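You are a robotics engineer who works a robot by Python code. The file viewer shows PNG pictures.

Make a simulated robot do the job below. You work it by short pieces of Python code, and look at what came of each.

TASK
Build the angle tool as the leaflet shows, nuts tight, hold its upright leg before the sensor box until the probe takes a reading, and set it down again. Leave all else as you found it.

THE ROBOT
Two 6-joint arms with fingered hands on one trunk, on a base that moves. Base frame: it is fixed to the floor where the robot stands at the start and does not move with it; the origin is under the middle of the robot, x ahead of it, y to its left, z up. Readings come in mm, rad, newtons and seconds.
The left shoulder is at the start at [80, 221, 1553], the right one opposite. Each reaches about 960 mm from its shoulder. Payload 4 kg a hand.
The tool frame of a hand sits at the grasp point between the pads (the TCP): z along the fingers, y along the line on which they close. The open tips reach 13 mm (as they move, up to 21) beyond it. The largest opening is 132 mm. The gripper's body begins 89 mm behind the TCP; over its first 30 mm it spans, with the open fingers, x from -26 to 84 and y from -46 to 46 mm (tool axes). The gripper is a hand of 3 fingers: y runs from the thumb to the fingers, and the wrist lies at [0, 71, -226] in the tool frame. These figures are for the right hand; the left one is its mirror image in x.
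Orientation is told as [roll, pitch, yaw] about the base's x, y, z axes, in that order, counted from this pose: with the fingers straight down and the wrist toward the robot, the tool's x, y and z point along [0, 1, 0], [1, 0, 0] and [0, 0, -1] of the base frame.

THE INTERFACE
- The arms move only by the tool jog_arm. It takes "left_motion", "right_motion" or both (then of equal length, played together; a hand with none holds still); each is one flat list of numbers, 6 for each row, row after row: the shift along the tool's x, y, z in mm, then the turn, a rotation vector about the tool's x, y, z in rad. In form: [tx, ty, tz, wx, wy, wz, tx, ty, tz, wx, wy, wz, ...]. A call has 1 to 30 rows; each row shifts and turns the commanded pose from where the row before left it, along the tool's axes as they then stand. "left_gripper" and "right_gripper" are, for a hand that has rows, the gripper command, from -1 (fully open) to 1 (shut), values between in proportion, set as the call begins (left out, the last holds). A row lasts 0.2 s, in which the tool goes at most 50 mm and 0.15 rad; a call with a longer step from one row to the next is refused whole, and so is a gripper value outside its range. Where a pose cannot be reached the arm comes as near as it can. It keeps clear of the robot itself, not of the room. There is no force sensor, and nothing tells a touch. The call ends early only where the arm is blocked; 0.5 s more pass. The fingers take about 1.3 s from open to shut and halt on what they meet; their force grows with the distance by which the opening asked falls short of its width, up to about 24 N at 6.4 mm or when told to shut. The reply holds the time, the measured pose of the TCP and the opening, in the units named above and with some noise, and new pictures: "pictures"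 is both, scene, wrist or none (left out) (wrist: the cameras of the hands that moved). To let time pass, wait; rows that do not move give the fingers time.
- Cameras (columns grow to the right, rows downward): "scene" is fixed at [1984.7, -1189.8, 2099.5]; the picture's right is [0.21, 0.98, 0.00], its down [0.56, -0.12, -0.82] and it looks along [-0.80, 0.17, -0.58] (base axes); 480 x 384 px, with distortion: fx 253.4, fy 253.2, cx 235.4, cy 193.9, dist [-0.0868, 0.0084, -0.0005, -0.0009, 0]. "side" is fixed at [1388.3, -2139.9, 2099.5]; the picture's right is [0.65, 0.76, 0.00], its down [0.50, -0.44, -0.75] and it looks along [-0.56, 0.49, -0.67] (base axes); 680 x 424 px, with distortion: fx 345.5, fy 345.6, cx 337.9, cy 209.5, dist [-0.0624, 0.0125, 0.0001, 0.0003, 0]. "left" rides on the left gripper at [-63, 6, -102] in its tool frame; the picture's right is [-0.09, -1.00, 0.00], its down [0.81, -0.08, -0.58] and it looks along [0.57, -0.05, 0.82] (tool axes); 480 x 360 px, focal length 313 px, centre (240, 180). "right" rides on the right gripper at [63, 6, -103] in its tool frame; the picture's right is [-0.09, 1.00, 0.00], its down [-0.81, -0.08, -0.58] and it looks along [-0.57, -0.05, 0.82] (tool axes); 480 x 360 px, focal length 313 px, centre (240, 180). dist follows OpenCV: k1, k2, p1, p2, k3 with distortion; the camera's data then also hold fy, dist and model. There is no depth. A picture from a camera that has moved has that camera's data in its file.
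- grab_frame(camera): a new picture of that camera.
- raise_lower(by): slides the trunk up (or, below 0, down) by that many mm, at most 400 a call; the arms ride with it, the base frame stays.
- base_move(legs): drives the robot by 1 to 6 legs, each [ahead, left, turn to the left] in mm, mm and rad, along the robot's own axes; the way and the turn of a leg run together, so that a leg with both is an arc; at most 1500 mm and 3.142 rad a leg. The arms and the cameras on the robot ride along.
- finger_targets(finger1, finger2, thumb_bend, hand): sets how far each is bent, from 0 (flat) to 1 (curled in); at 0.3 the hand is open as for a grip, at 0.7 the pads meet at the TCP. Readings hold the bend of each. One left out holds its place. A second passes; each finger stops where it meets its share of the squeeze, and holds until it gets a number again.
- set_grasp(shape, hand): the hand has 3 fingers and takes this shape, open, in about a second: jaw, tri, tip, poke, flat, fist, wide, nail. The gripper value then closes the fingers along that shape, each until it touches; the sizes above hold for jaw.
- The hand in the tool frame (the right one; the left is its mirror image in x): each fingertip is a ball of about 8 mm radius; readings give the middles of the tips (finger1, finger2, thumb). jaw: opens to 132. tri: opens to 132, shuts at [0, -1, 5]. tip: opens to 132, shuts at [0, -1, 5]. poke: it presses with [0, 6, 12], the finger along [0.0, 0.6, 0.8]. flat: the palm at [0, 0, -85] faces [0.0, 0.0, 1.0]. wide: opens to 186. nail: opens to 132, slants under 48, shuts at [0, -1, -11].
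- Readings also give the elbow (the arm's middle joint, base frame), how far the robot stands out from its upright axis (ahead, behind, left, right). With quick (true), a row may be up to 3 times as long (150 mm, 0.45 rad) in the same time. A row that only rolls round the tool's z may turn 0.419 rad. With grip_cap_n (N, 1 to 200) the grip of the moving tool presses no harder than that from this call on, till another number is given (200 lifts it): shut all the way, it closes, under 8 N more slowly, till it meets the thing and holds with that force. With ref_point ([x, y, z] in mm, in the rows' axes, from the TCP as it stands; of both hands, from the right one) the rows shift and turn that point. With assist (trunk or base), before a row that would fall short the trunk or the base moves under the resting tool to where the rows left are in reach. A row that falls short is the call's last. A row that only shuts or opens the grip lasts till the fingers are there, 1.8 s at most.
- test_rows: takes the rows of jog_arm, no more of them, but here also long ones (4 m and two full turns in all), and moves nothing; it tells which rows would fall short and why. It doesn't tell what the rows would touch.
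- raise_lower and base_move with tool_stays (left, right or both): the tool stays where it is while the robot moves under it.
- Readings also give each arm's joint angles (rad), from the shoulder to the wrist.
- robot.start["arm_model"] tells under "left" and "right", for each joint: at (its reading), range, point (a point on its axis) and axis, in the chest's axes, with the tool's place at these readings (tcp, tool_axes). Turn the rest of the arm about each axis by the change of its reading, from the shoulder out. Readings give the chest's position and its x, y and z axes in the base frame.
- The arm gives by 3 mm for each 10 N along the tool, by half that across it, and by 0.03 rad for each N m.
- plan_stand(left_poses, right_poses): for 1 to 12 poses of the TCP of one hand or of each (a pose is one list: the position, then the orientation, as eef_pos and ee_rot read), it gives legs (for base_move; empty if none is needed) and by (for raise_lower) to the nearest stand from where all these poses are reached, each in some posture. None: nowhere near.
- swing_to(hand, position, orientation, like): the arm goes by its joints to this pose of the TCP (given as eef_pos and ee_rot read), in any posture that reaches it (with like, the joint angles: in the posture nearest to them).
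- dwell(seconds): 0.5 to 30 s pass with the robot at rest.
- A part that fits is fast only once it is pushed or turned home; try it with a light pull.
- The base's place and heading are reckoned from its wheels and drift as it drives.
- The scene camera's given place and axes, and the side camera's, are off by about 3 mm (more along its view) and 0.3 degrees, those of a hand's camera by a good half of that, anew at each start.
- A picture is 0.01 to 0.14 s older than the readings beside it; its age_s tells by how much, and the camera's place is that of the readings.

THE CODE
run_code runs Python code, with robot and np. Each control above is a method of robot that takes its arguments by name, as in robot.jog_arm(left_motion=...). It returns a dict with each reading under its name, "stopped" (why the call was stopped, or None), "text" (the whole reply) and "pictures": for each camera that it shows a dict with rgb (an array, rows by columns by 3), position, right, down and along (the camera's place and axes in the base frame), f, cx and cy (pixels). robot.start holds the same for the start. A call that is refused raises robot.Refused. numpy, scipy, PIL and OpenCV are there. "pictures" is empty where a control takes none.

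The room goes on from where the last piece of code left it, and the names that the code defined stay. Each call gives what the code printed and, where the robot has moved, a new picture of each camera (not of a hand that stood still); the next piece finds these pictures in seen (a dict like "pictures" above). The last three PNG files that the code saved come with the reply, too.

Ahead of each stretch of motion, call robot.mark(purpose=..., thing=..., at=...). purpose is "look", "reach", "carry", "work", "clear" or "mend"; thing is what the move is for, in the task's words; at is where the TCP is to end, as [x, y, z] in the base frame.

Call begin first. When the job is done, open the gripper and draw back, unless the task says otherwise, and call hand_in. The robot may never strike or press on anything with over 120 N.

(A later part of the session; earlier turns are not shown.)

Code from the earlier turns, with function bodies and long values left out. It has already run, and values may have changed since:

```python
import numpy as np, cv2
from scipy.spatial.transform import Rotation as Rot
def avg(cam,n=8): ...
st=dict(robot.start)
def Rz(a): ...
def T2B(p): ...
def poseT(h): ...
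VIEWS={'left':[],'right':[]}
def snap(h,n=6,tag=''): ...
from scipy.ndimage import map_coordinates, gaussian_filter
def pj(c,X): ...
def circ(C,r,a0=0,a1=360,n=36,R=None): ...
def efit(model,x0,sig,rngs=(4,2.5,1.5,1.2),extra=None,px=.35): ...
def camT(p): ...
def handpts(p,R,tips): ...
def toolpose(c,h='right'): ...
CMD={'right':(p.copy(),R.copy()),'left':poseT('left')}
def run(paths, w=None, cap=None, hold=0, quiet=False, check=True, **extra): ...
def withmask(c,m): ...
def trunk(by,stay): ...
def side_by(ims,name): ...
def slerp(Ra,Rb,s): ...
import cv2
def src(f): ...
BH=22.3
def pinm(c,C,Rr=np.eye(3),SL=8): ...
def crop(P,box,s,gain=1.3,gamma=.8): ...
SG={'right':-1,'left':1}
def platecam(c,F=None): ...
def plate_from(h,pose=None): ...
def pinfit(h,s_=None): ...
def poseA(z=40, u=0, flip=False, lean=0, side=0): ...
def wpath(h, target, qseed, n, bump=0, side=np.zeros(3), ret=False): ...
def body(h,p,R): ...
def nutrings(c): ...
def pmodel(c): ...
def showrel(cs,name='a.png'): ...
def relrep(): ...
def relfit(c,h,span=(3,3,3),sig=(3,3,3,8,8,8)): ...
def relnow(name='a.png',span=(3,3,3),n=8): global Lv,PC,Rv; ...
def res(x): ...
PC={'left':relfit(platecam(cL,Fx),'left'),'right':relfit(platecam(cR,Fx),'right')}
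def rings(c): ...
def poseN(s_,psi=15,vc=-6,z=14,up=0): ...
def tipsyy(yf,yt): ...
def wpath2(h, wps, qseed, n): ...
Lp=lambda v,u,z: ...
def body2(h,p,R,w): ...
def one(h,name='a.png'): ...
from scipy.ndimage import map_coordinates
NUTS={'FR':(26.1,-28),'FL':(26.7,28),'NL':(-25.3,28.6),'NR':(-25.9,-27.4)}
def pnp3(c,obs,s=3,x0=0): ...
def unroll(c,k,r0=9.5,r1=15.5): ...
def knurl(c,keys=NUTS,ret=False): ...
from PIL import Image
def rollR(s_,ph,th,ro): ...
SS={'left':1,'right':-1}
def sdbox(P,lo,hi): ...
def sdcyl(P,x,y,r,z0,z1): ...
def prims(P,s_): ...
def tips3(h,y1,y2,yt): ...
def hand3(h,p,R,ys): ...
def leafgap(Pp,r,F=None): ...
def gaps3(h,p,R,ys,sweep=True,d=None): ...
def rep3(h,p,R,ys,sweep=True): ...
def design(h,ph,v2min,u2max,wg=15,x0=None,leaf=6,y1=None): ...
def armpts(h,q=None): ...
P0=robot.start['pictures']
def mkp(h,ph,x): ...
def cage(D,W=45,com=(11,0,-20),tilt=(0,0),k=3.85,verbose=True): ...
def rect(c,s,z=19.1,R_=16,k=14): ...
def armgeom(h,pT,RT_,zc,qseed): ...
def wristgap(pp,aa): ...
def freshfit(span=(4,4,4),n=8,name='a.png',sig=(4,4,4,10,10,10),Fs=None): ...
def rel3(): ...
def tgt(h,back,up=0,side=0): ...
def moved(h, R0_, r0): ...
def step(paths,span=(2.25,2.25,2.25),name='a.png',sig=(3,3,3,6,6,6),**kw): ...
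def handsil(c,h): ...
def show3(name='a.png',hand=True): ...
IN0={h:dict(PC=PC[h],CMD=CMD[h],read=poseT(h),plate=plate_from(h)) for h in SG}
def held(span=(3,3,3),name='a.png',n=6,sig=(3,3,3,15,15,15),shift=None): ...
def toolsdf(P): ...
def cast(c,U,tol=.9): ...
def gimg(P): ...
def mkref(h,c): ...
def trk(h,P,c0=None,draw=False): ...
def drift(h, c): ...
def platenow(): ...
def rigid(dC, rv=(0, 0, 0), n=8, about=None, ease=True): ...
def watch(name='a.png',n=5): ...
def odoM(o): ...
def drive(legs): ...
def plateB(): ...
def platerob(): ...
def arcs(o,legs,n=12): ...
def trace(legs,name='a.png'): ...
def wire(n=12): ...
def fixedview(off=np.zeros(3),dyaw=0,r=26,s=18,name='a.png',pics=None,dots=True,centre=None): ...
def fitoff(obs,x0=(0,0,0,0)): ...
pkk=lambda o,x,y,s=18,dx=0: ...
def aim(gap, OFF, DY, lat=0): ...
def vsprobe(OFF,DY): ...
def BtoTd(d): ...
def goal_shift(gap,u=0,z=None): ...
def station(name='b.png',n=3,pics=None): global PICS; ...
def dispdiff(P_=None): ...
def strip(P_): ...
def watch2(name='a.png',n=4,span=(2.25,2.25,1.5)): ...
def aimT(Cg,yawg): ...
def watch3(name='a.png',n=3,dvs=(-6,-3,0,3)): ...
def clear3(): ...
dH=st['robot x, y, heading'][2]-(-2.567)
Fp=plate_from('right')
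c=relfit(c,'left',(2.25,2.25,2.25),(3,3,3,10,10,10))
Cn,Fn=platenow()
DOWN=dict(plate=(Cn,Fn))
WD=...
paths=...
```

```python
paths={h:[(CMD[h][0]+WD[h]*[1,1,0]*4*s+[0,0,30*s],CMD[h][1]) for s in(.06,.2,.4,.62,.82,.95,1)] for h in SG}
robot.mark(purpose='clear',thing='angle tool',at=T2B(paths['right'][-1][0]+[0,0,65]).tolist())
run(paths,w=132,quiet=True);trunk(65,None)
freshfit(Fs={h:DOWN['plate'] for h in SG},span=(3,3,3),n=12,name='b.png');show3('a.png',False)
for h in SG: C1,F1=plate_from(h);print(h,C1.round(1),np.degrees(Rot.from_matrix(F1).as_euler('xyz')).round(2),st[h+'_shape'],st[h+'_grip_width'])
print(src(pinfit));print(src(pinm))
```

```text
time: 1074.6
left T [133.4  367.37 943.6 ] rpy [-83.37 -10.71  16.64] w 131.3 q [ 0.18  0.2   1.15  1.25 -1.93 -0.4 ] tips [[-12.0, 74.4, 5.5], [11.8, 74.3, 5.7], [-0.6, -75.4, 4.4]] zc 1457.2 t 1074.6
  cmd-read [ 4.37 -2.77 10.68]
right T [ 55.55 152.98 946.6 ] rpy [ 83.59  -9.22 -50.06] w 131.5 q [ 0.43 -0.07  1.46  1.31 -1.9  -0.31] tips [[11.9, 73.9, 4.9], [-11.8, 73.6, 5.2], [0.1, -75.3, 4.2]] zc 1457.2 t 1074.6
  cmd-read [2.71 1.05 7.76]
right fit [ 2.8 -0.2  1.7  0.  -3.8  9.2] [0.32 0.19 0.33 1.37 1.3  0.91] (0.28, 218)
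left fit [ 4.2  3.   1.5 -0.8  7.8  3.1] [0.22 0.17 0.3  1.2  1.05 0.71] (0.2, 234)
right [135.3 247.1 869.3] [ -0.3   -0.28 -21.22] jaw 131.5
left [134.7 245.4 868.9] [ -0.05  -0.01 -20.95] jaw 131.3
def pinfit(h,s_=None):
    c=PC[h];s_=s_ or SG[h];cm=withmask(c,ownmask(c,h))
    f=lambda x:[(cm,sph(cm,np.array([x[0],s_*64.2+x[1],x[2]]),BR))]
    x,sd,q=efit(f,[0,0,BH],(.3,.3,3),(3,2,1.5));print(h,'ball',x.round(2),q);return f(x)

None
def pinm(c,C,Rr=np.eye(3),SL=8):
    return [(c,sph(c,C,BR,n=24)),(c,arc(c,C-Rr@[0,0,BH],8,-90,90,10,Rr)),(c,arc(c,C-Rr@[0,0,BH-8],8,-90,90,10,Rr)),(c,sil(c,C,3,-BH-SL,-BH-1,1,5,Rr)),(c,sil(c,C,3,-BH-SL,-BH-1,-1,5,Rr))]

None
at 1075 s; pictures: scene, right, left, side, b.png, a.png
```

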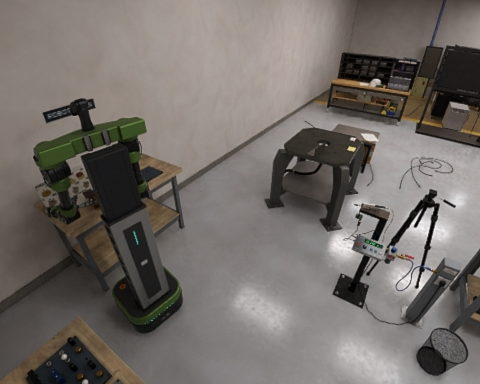

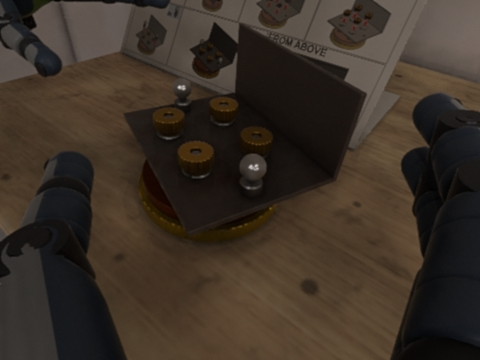

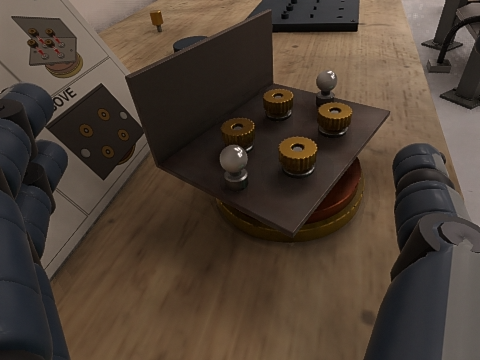

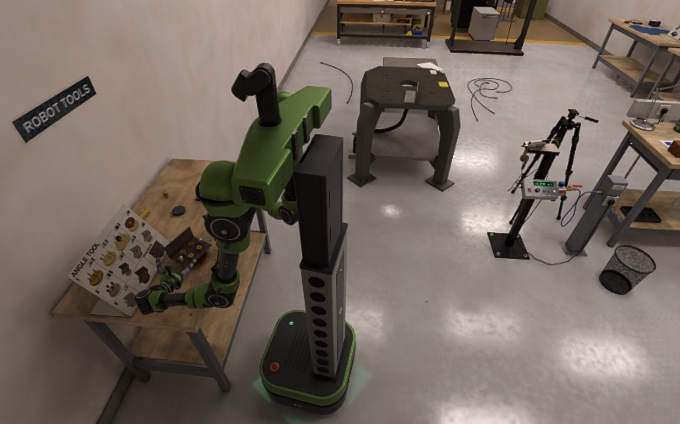

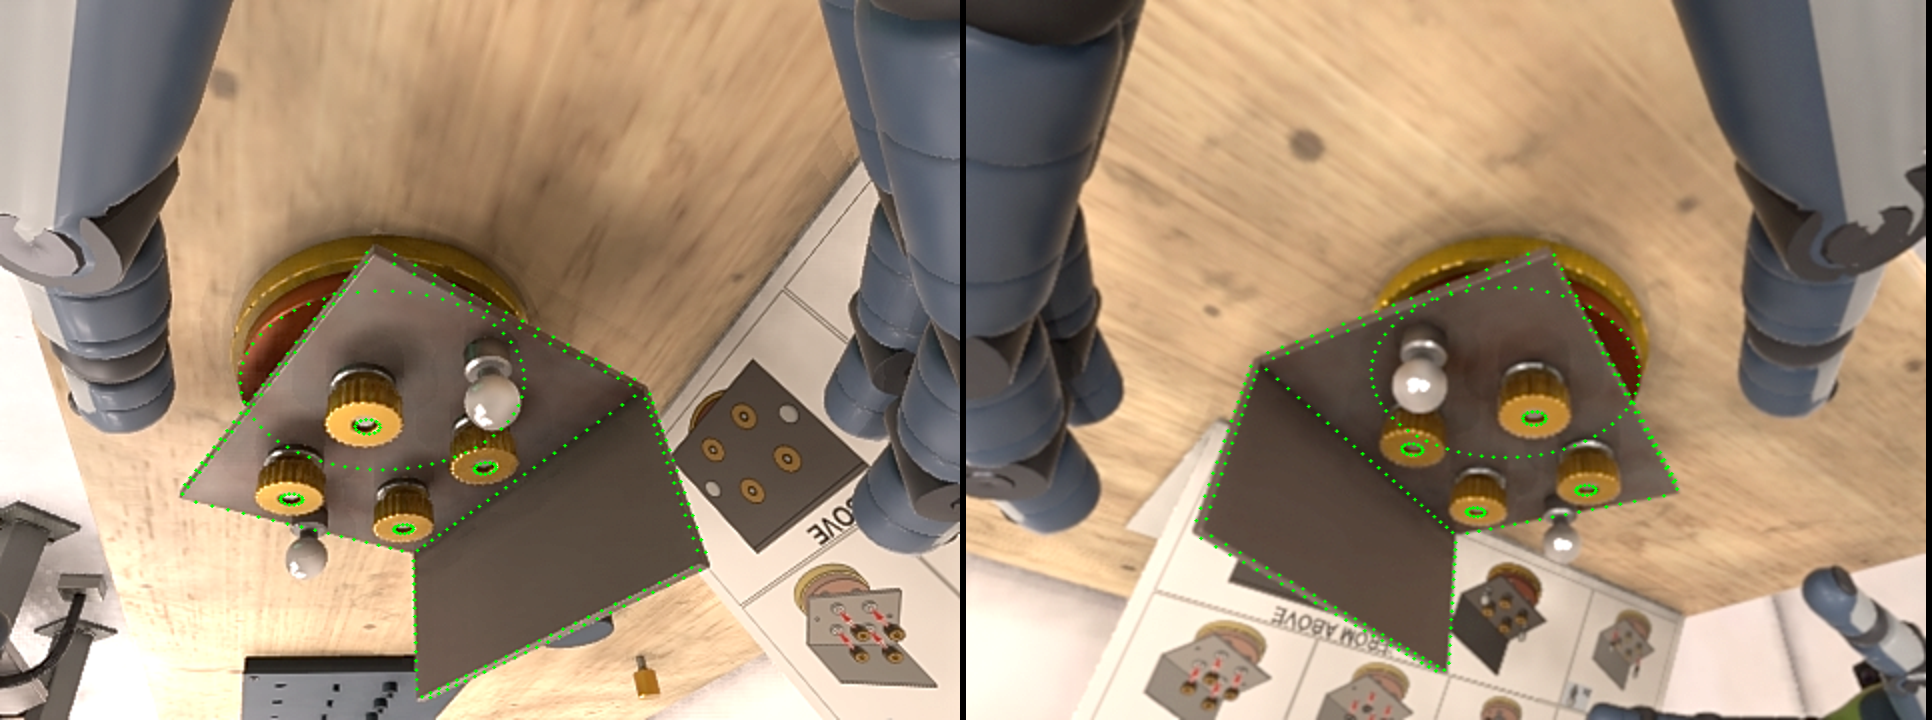

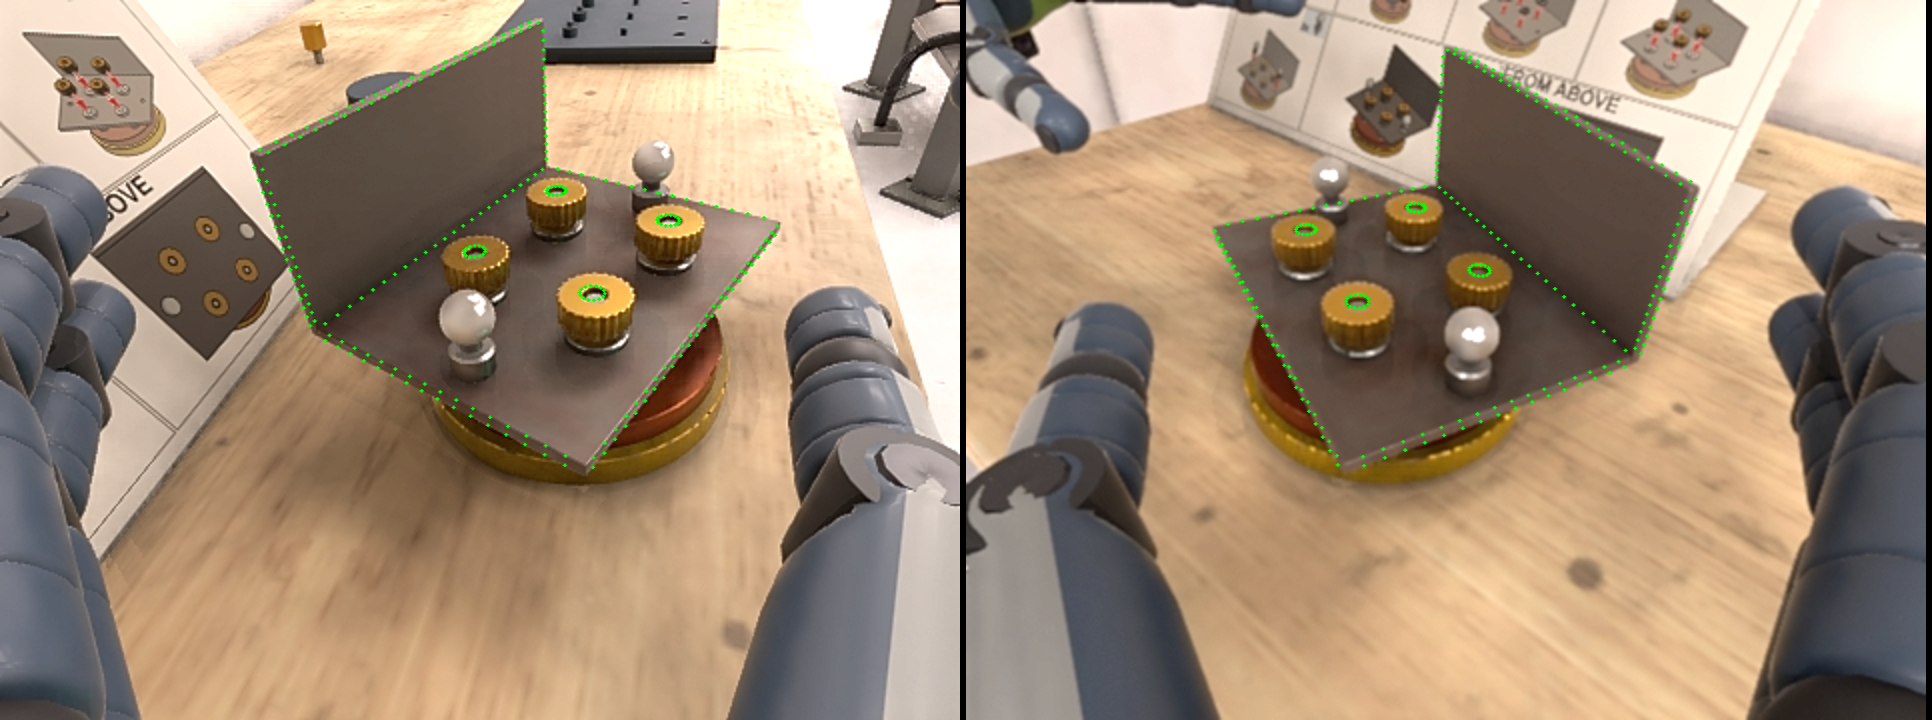

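```python
for h in SG: pinfit(h,SS[h]);pinfit(h,-SS[h])
print('BH',BH)
# nuts: close pictures at insertion and at set-down
late={}
for h in SG:
    P_=[p for p in VIEWS[h] if abs(p['t']-1069)<1][-1];c=relfit(platecam(camT(P_),DOWN['plate']),h,(2.25,2.25,2.25),(3,3,3,10,10,10));late[h]=c
rows=[]
for cs in({h:IN0[h]['PC'] for h in SG},late):
    r_=[]
    for k,h in(('NL','left'),('FL','left'),('NR','right'),('FR','right')):
        c=cs[h];u,v_=pj(c,np.array([np.r_[NUTS[k],12]]))[0];M_=np.array([[5,0,235-5*u],[0,5,200-5*v_]])
        r_.append(cv2.warpAffine((np.clip((c['img']['rgb']/255.)**.8*1.7,0,1)*255).astype(np.uint8),M_,(470,400),flags=cv2.INTER_CUBIC))
    rows.append(np.hstack(r_))
Image.fromarray(np.vstack(rows)).save('a.png')
E_={c:avg(c,6) for c in('scene','side')};print('display',dispdiff(E_))
def dimg(c):
    a=E_[c]['rgb'].astype(float);b=P0[c]['rgb'].astype(float);a*=np.median(b/(a+1),axis=(0,1));return np.clip(np.abs(gaussian_filter(a-b,(.7,.7,0)))*5,0,255).astype(np.uint8)
side_by([np.array(Image.fromarray(dimg(c)).resize((E_[c]['rgb'].shape[1]*2,E_[c]['rgb'].shape[0]*2))) for c in('scene','side')],'b.png')
b=(45,150,275,340);side_by([crop(P0['side'],b,4,1.3),crop(E_['side'],b,4,1.3)],'c.png')
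```

```text
right ball [ 0.19 -0.32 22.42] (0.2, 24)
right ball [-0.28  0.11 23.12] (0.16, 22)
left ball [ 0.17  0.3  22.41] (0.19, 22)
left ball [-0.51 -0.31 22.56] (0.21, 24)
BH 22.3
right fit [ 0.3  0.8  1.8 -3.8 -0.5  5.1] [0.12 0.08 0.18 1.1  1.06 0.81] (0.34, 120)
left fit [ 0.1  0.2 -0.2 -1.3 -0.8 -0.4] [0.06 0.06 0.13 0.84 0.72 0.54] (0.15, 134)
display [0.071, 0.142]
at 1075 s; pictures: a.png, b.png, c.png
```

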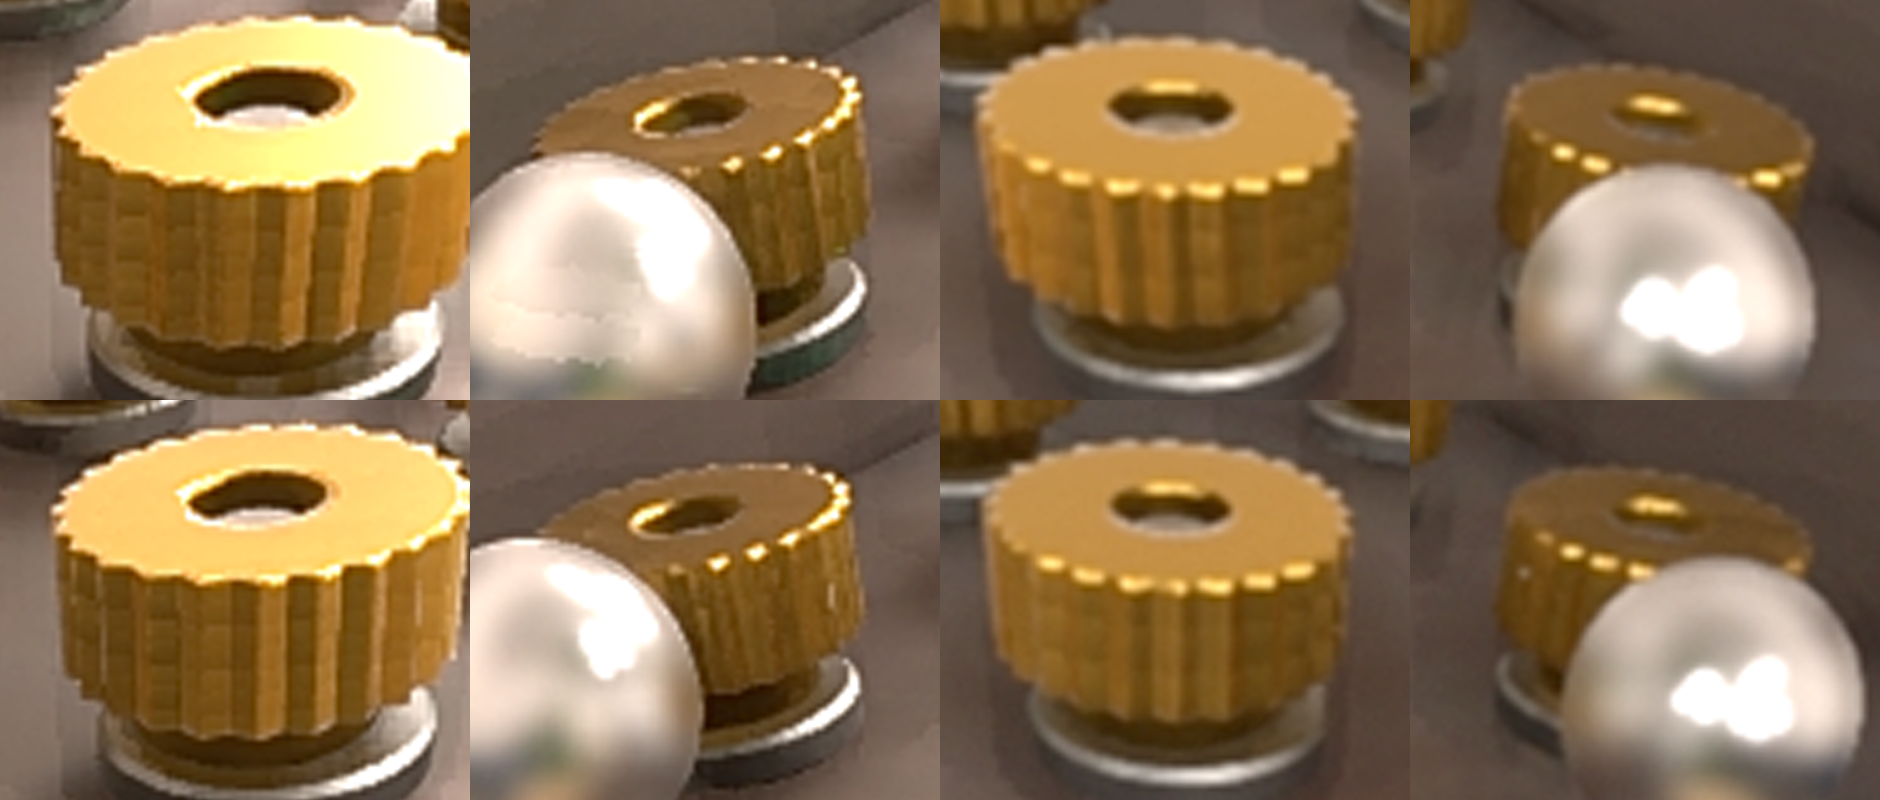

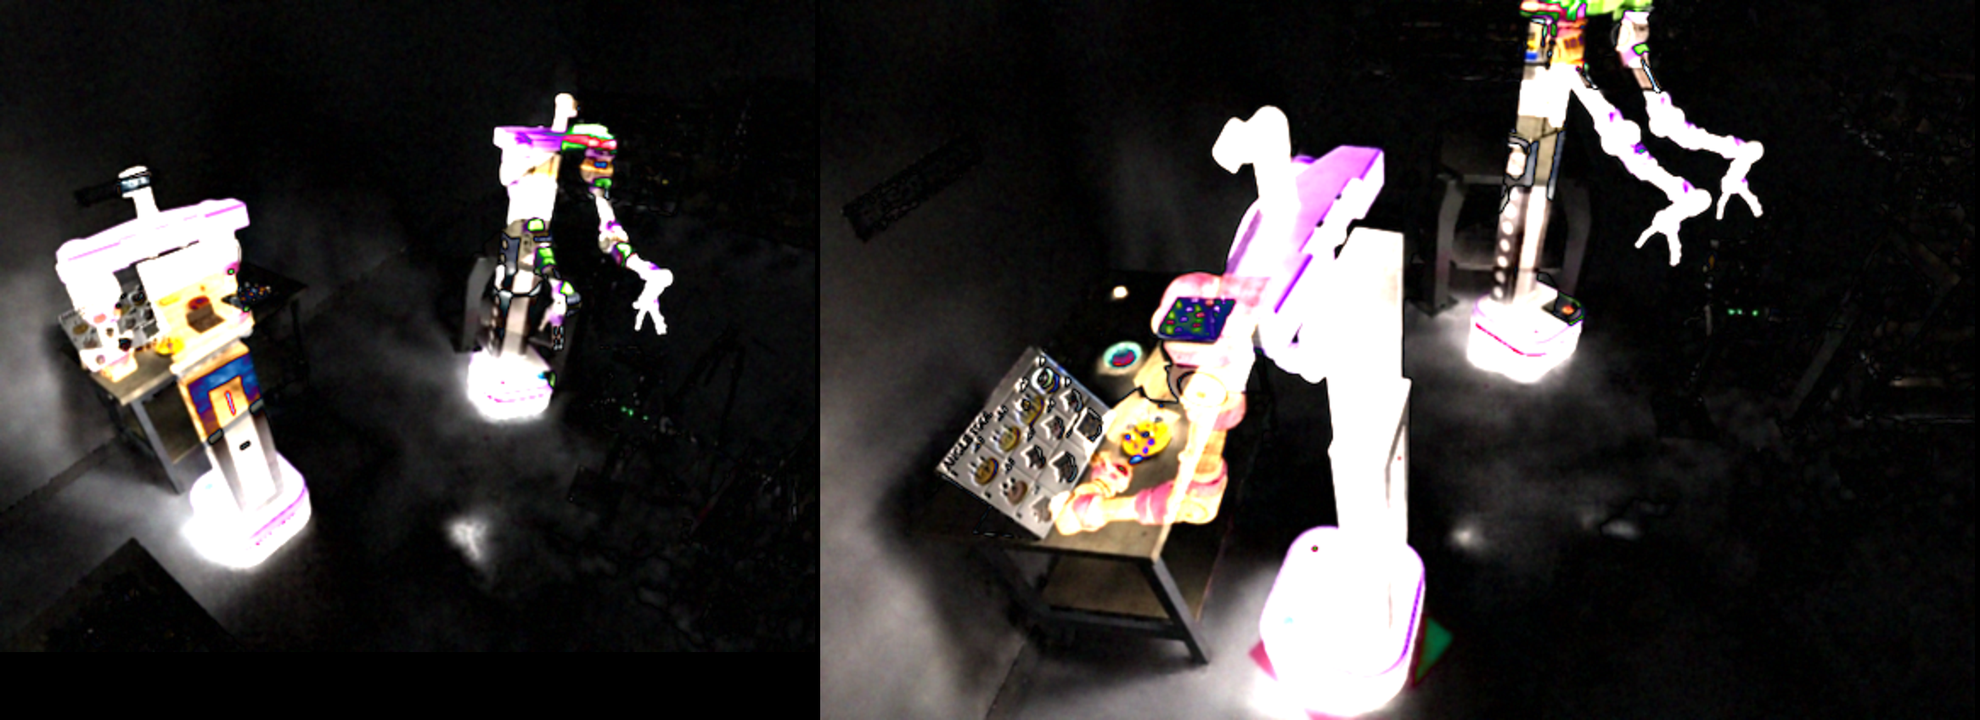

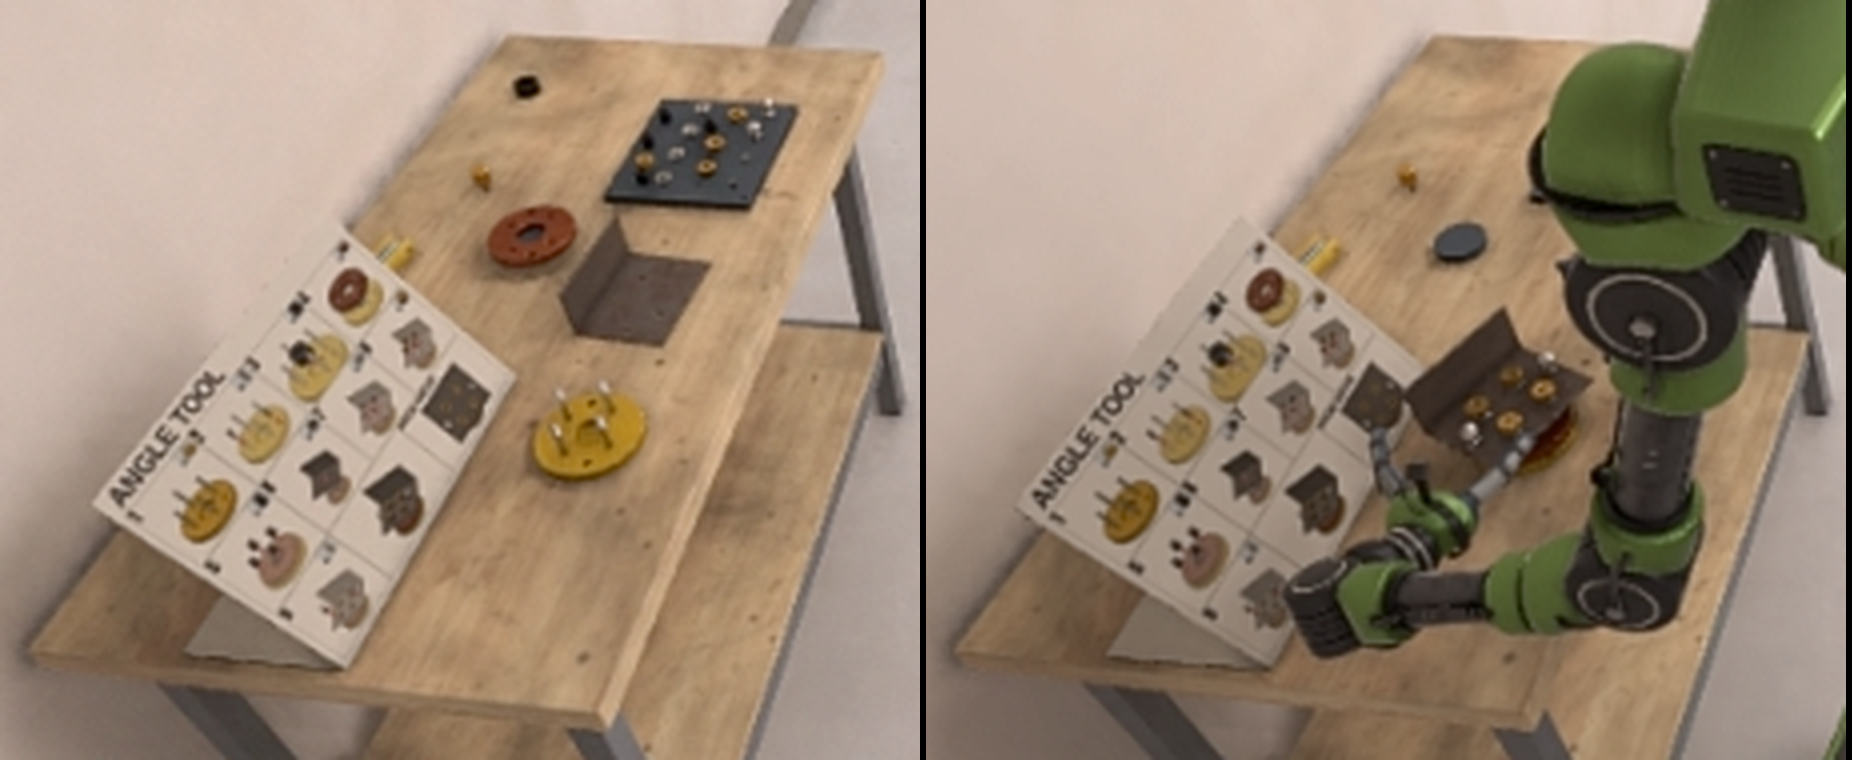

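```python
def knphase(c,k):
    s=NUTS[k];cm=withmask(c,np.zeros((360,480),bool))
    x,sd,q=efit(lambda x:[(cm,circ(np.r_[x,19.2],4.2,n=20))],np.array(s,float),(1,1),(2,1.5,1))
    a0=np.arctan2(c['o'][1]-x[1],c['o'][0]-x[0]);a=a0+np.radians(np.arange(-45,45,.5));A_,Z_=np.meshgrid(a,np.arange(12,17.6,.5))
    U=pj(c,np.c_[x[0]+12.6*np.cos(A_).ravel(),x[1]+12.6*np.sin(A_).ravel(),Z_.ravel()])
    I=map_coordinates(c['img']['rgb'][...,0].astype(float),[U[:,1],U[:,0]],order=3).reshape(A_.shape).mean(0);I=I/gaussian_filter(I,20)-1
    z=(I*np.hanning(len(a))*np.exp(1j*24*a)).sum();return round(float(np.degrees(np.angle(z))/24%15),1),round(float(abs(z)),1)
for k,h in(('NL','left'),('NR','left'),('FR','left'),('NR','right'),('NL','right'),('FL','right')): print(k,h,knphase(IN0[h]['PC'],k),knphase(late[h],k))
g0,g1=gimg(P0['side']),gimg(E_['side']);m=np.zeros(g0.shape,np.uint8);cv2.fillPoly(m,[np.array([[76,274],[126,218],[145,240],[118,290],[105,292]])],1)
U0=cv2.goodFeaturesToTrack(g0,40,.05,4,mask=m);U1,ok,_=cv2.calcOpticalFlowPyrLK(g0,g1,U0,None,winSize=(11,11),maxLevel=1);d=(U1-U0)[ok[:,0]>0,0];print('leaflet shift px',np.median(d,0).round(2),np.abs(d).max(0).round(2))
for h in SG:
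    p,R=toolpose(PC[h],h);P_,r=handpts(p,R,st[h+'_fingertips']);print(h,'gap to tool',(toolsdf(P_)-r).min().round(0),'after',min((toolsdf(P_+np.array([-.97,-.23,0])*d_)-r).min() for d_ in range(0,130,10)).round(0),(toolsdf(P_+np.array([-.97,-.23,0])*120)-r).min().round(0))
```

```text
NL left (7.9, 5.1) (7.2, 7.0)
NR left (12.0, 8.4) (10.1, 6.9)
FR left (14.4, 8.5) (13.8, 3.5)
NR right (6.0, 6.2) (6.3, 4.9)
NL right (12.6, 5.4) (12.3, 5.5)
FL right (7.1, 3.0) (7.0, 3.0)
leaflet shift px [-1.34  0.12] [2.16 0.41]
right gap to tool 72.0 after 72.0 120.0
left gap to tool 68.0 after 68.0 93.0
at 1075 s; pictures: none, as the robot has not moved
```

```python
o=st['robot x, y, heading'];robot.mark(purpose='clear',thing='angle tool',at=(T2B(CMD['right'][0])-140*np.array([np.cos(o[2]),np.sin(o[2]),0])).tolist())
drive([[-140,0,0]])
E_={c:avg(c,4) for c in('scene','side')};print('display',dispdiff(E_))
side_by([crop(E_['side'],(45,150,275,340),4,1.3),crop(E_['side'],(500,128,570,198),10,1.2)],'a.png')
```

```text
time: 1076.8 [700.5, -1571.4, -2.506] None
display [0.071, 0.14]
at 1077 s; pictures: scene, right, left, side, a.png
```

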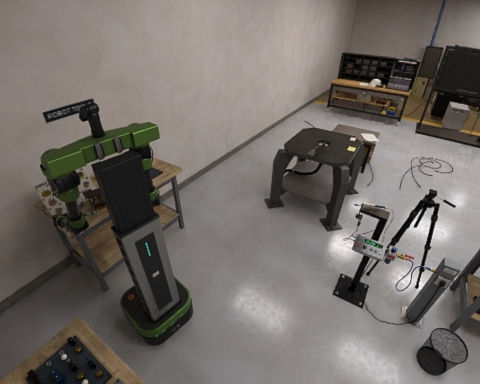

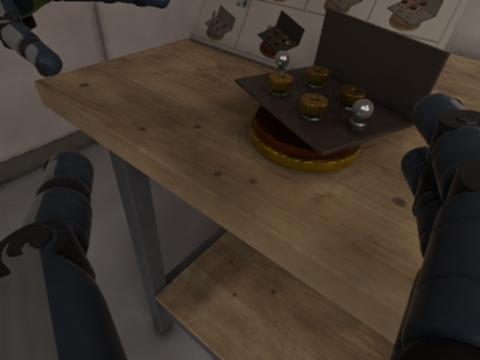

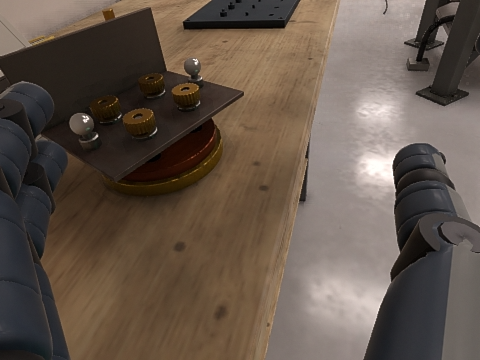

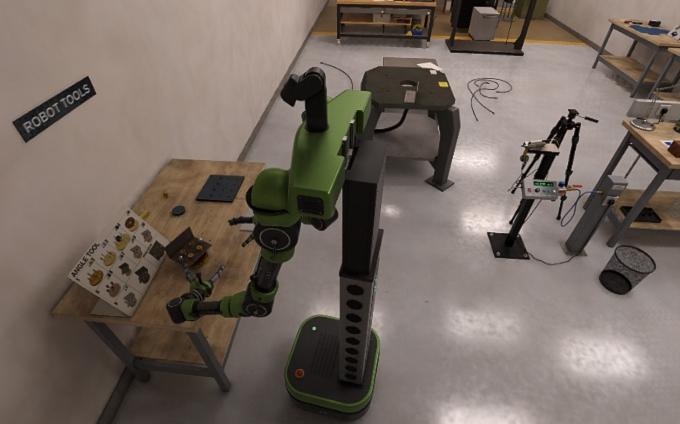

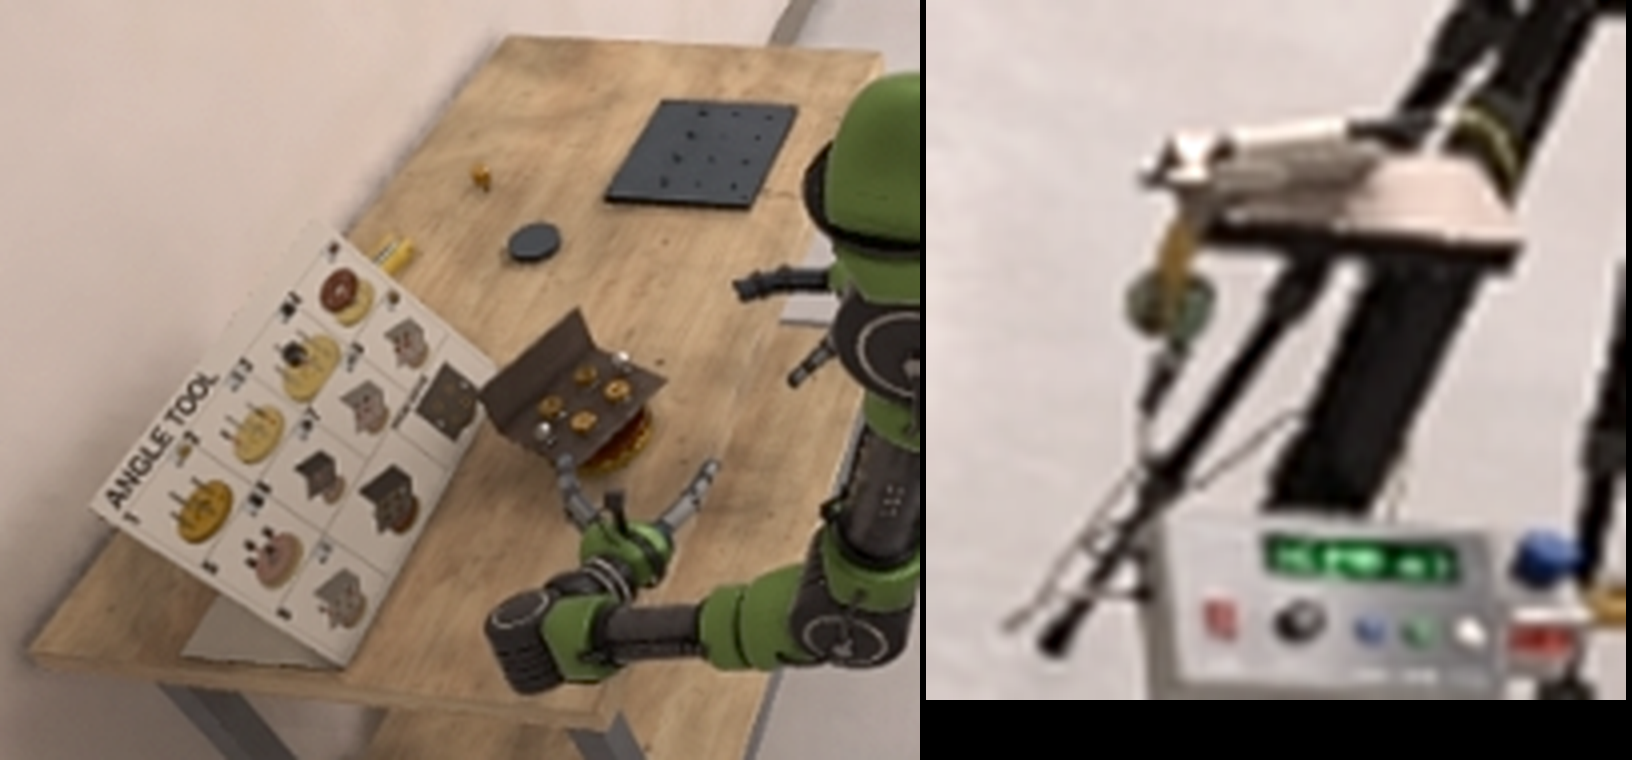

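Request:
hand_in()

```text
Handed in.
```

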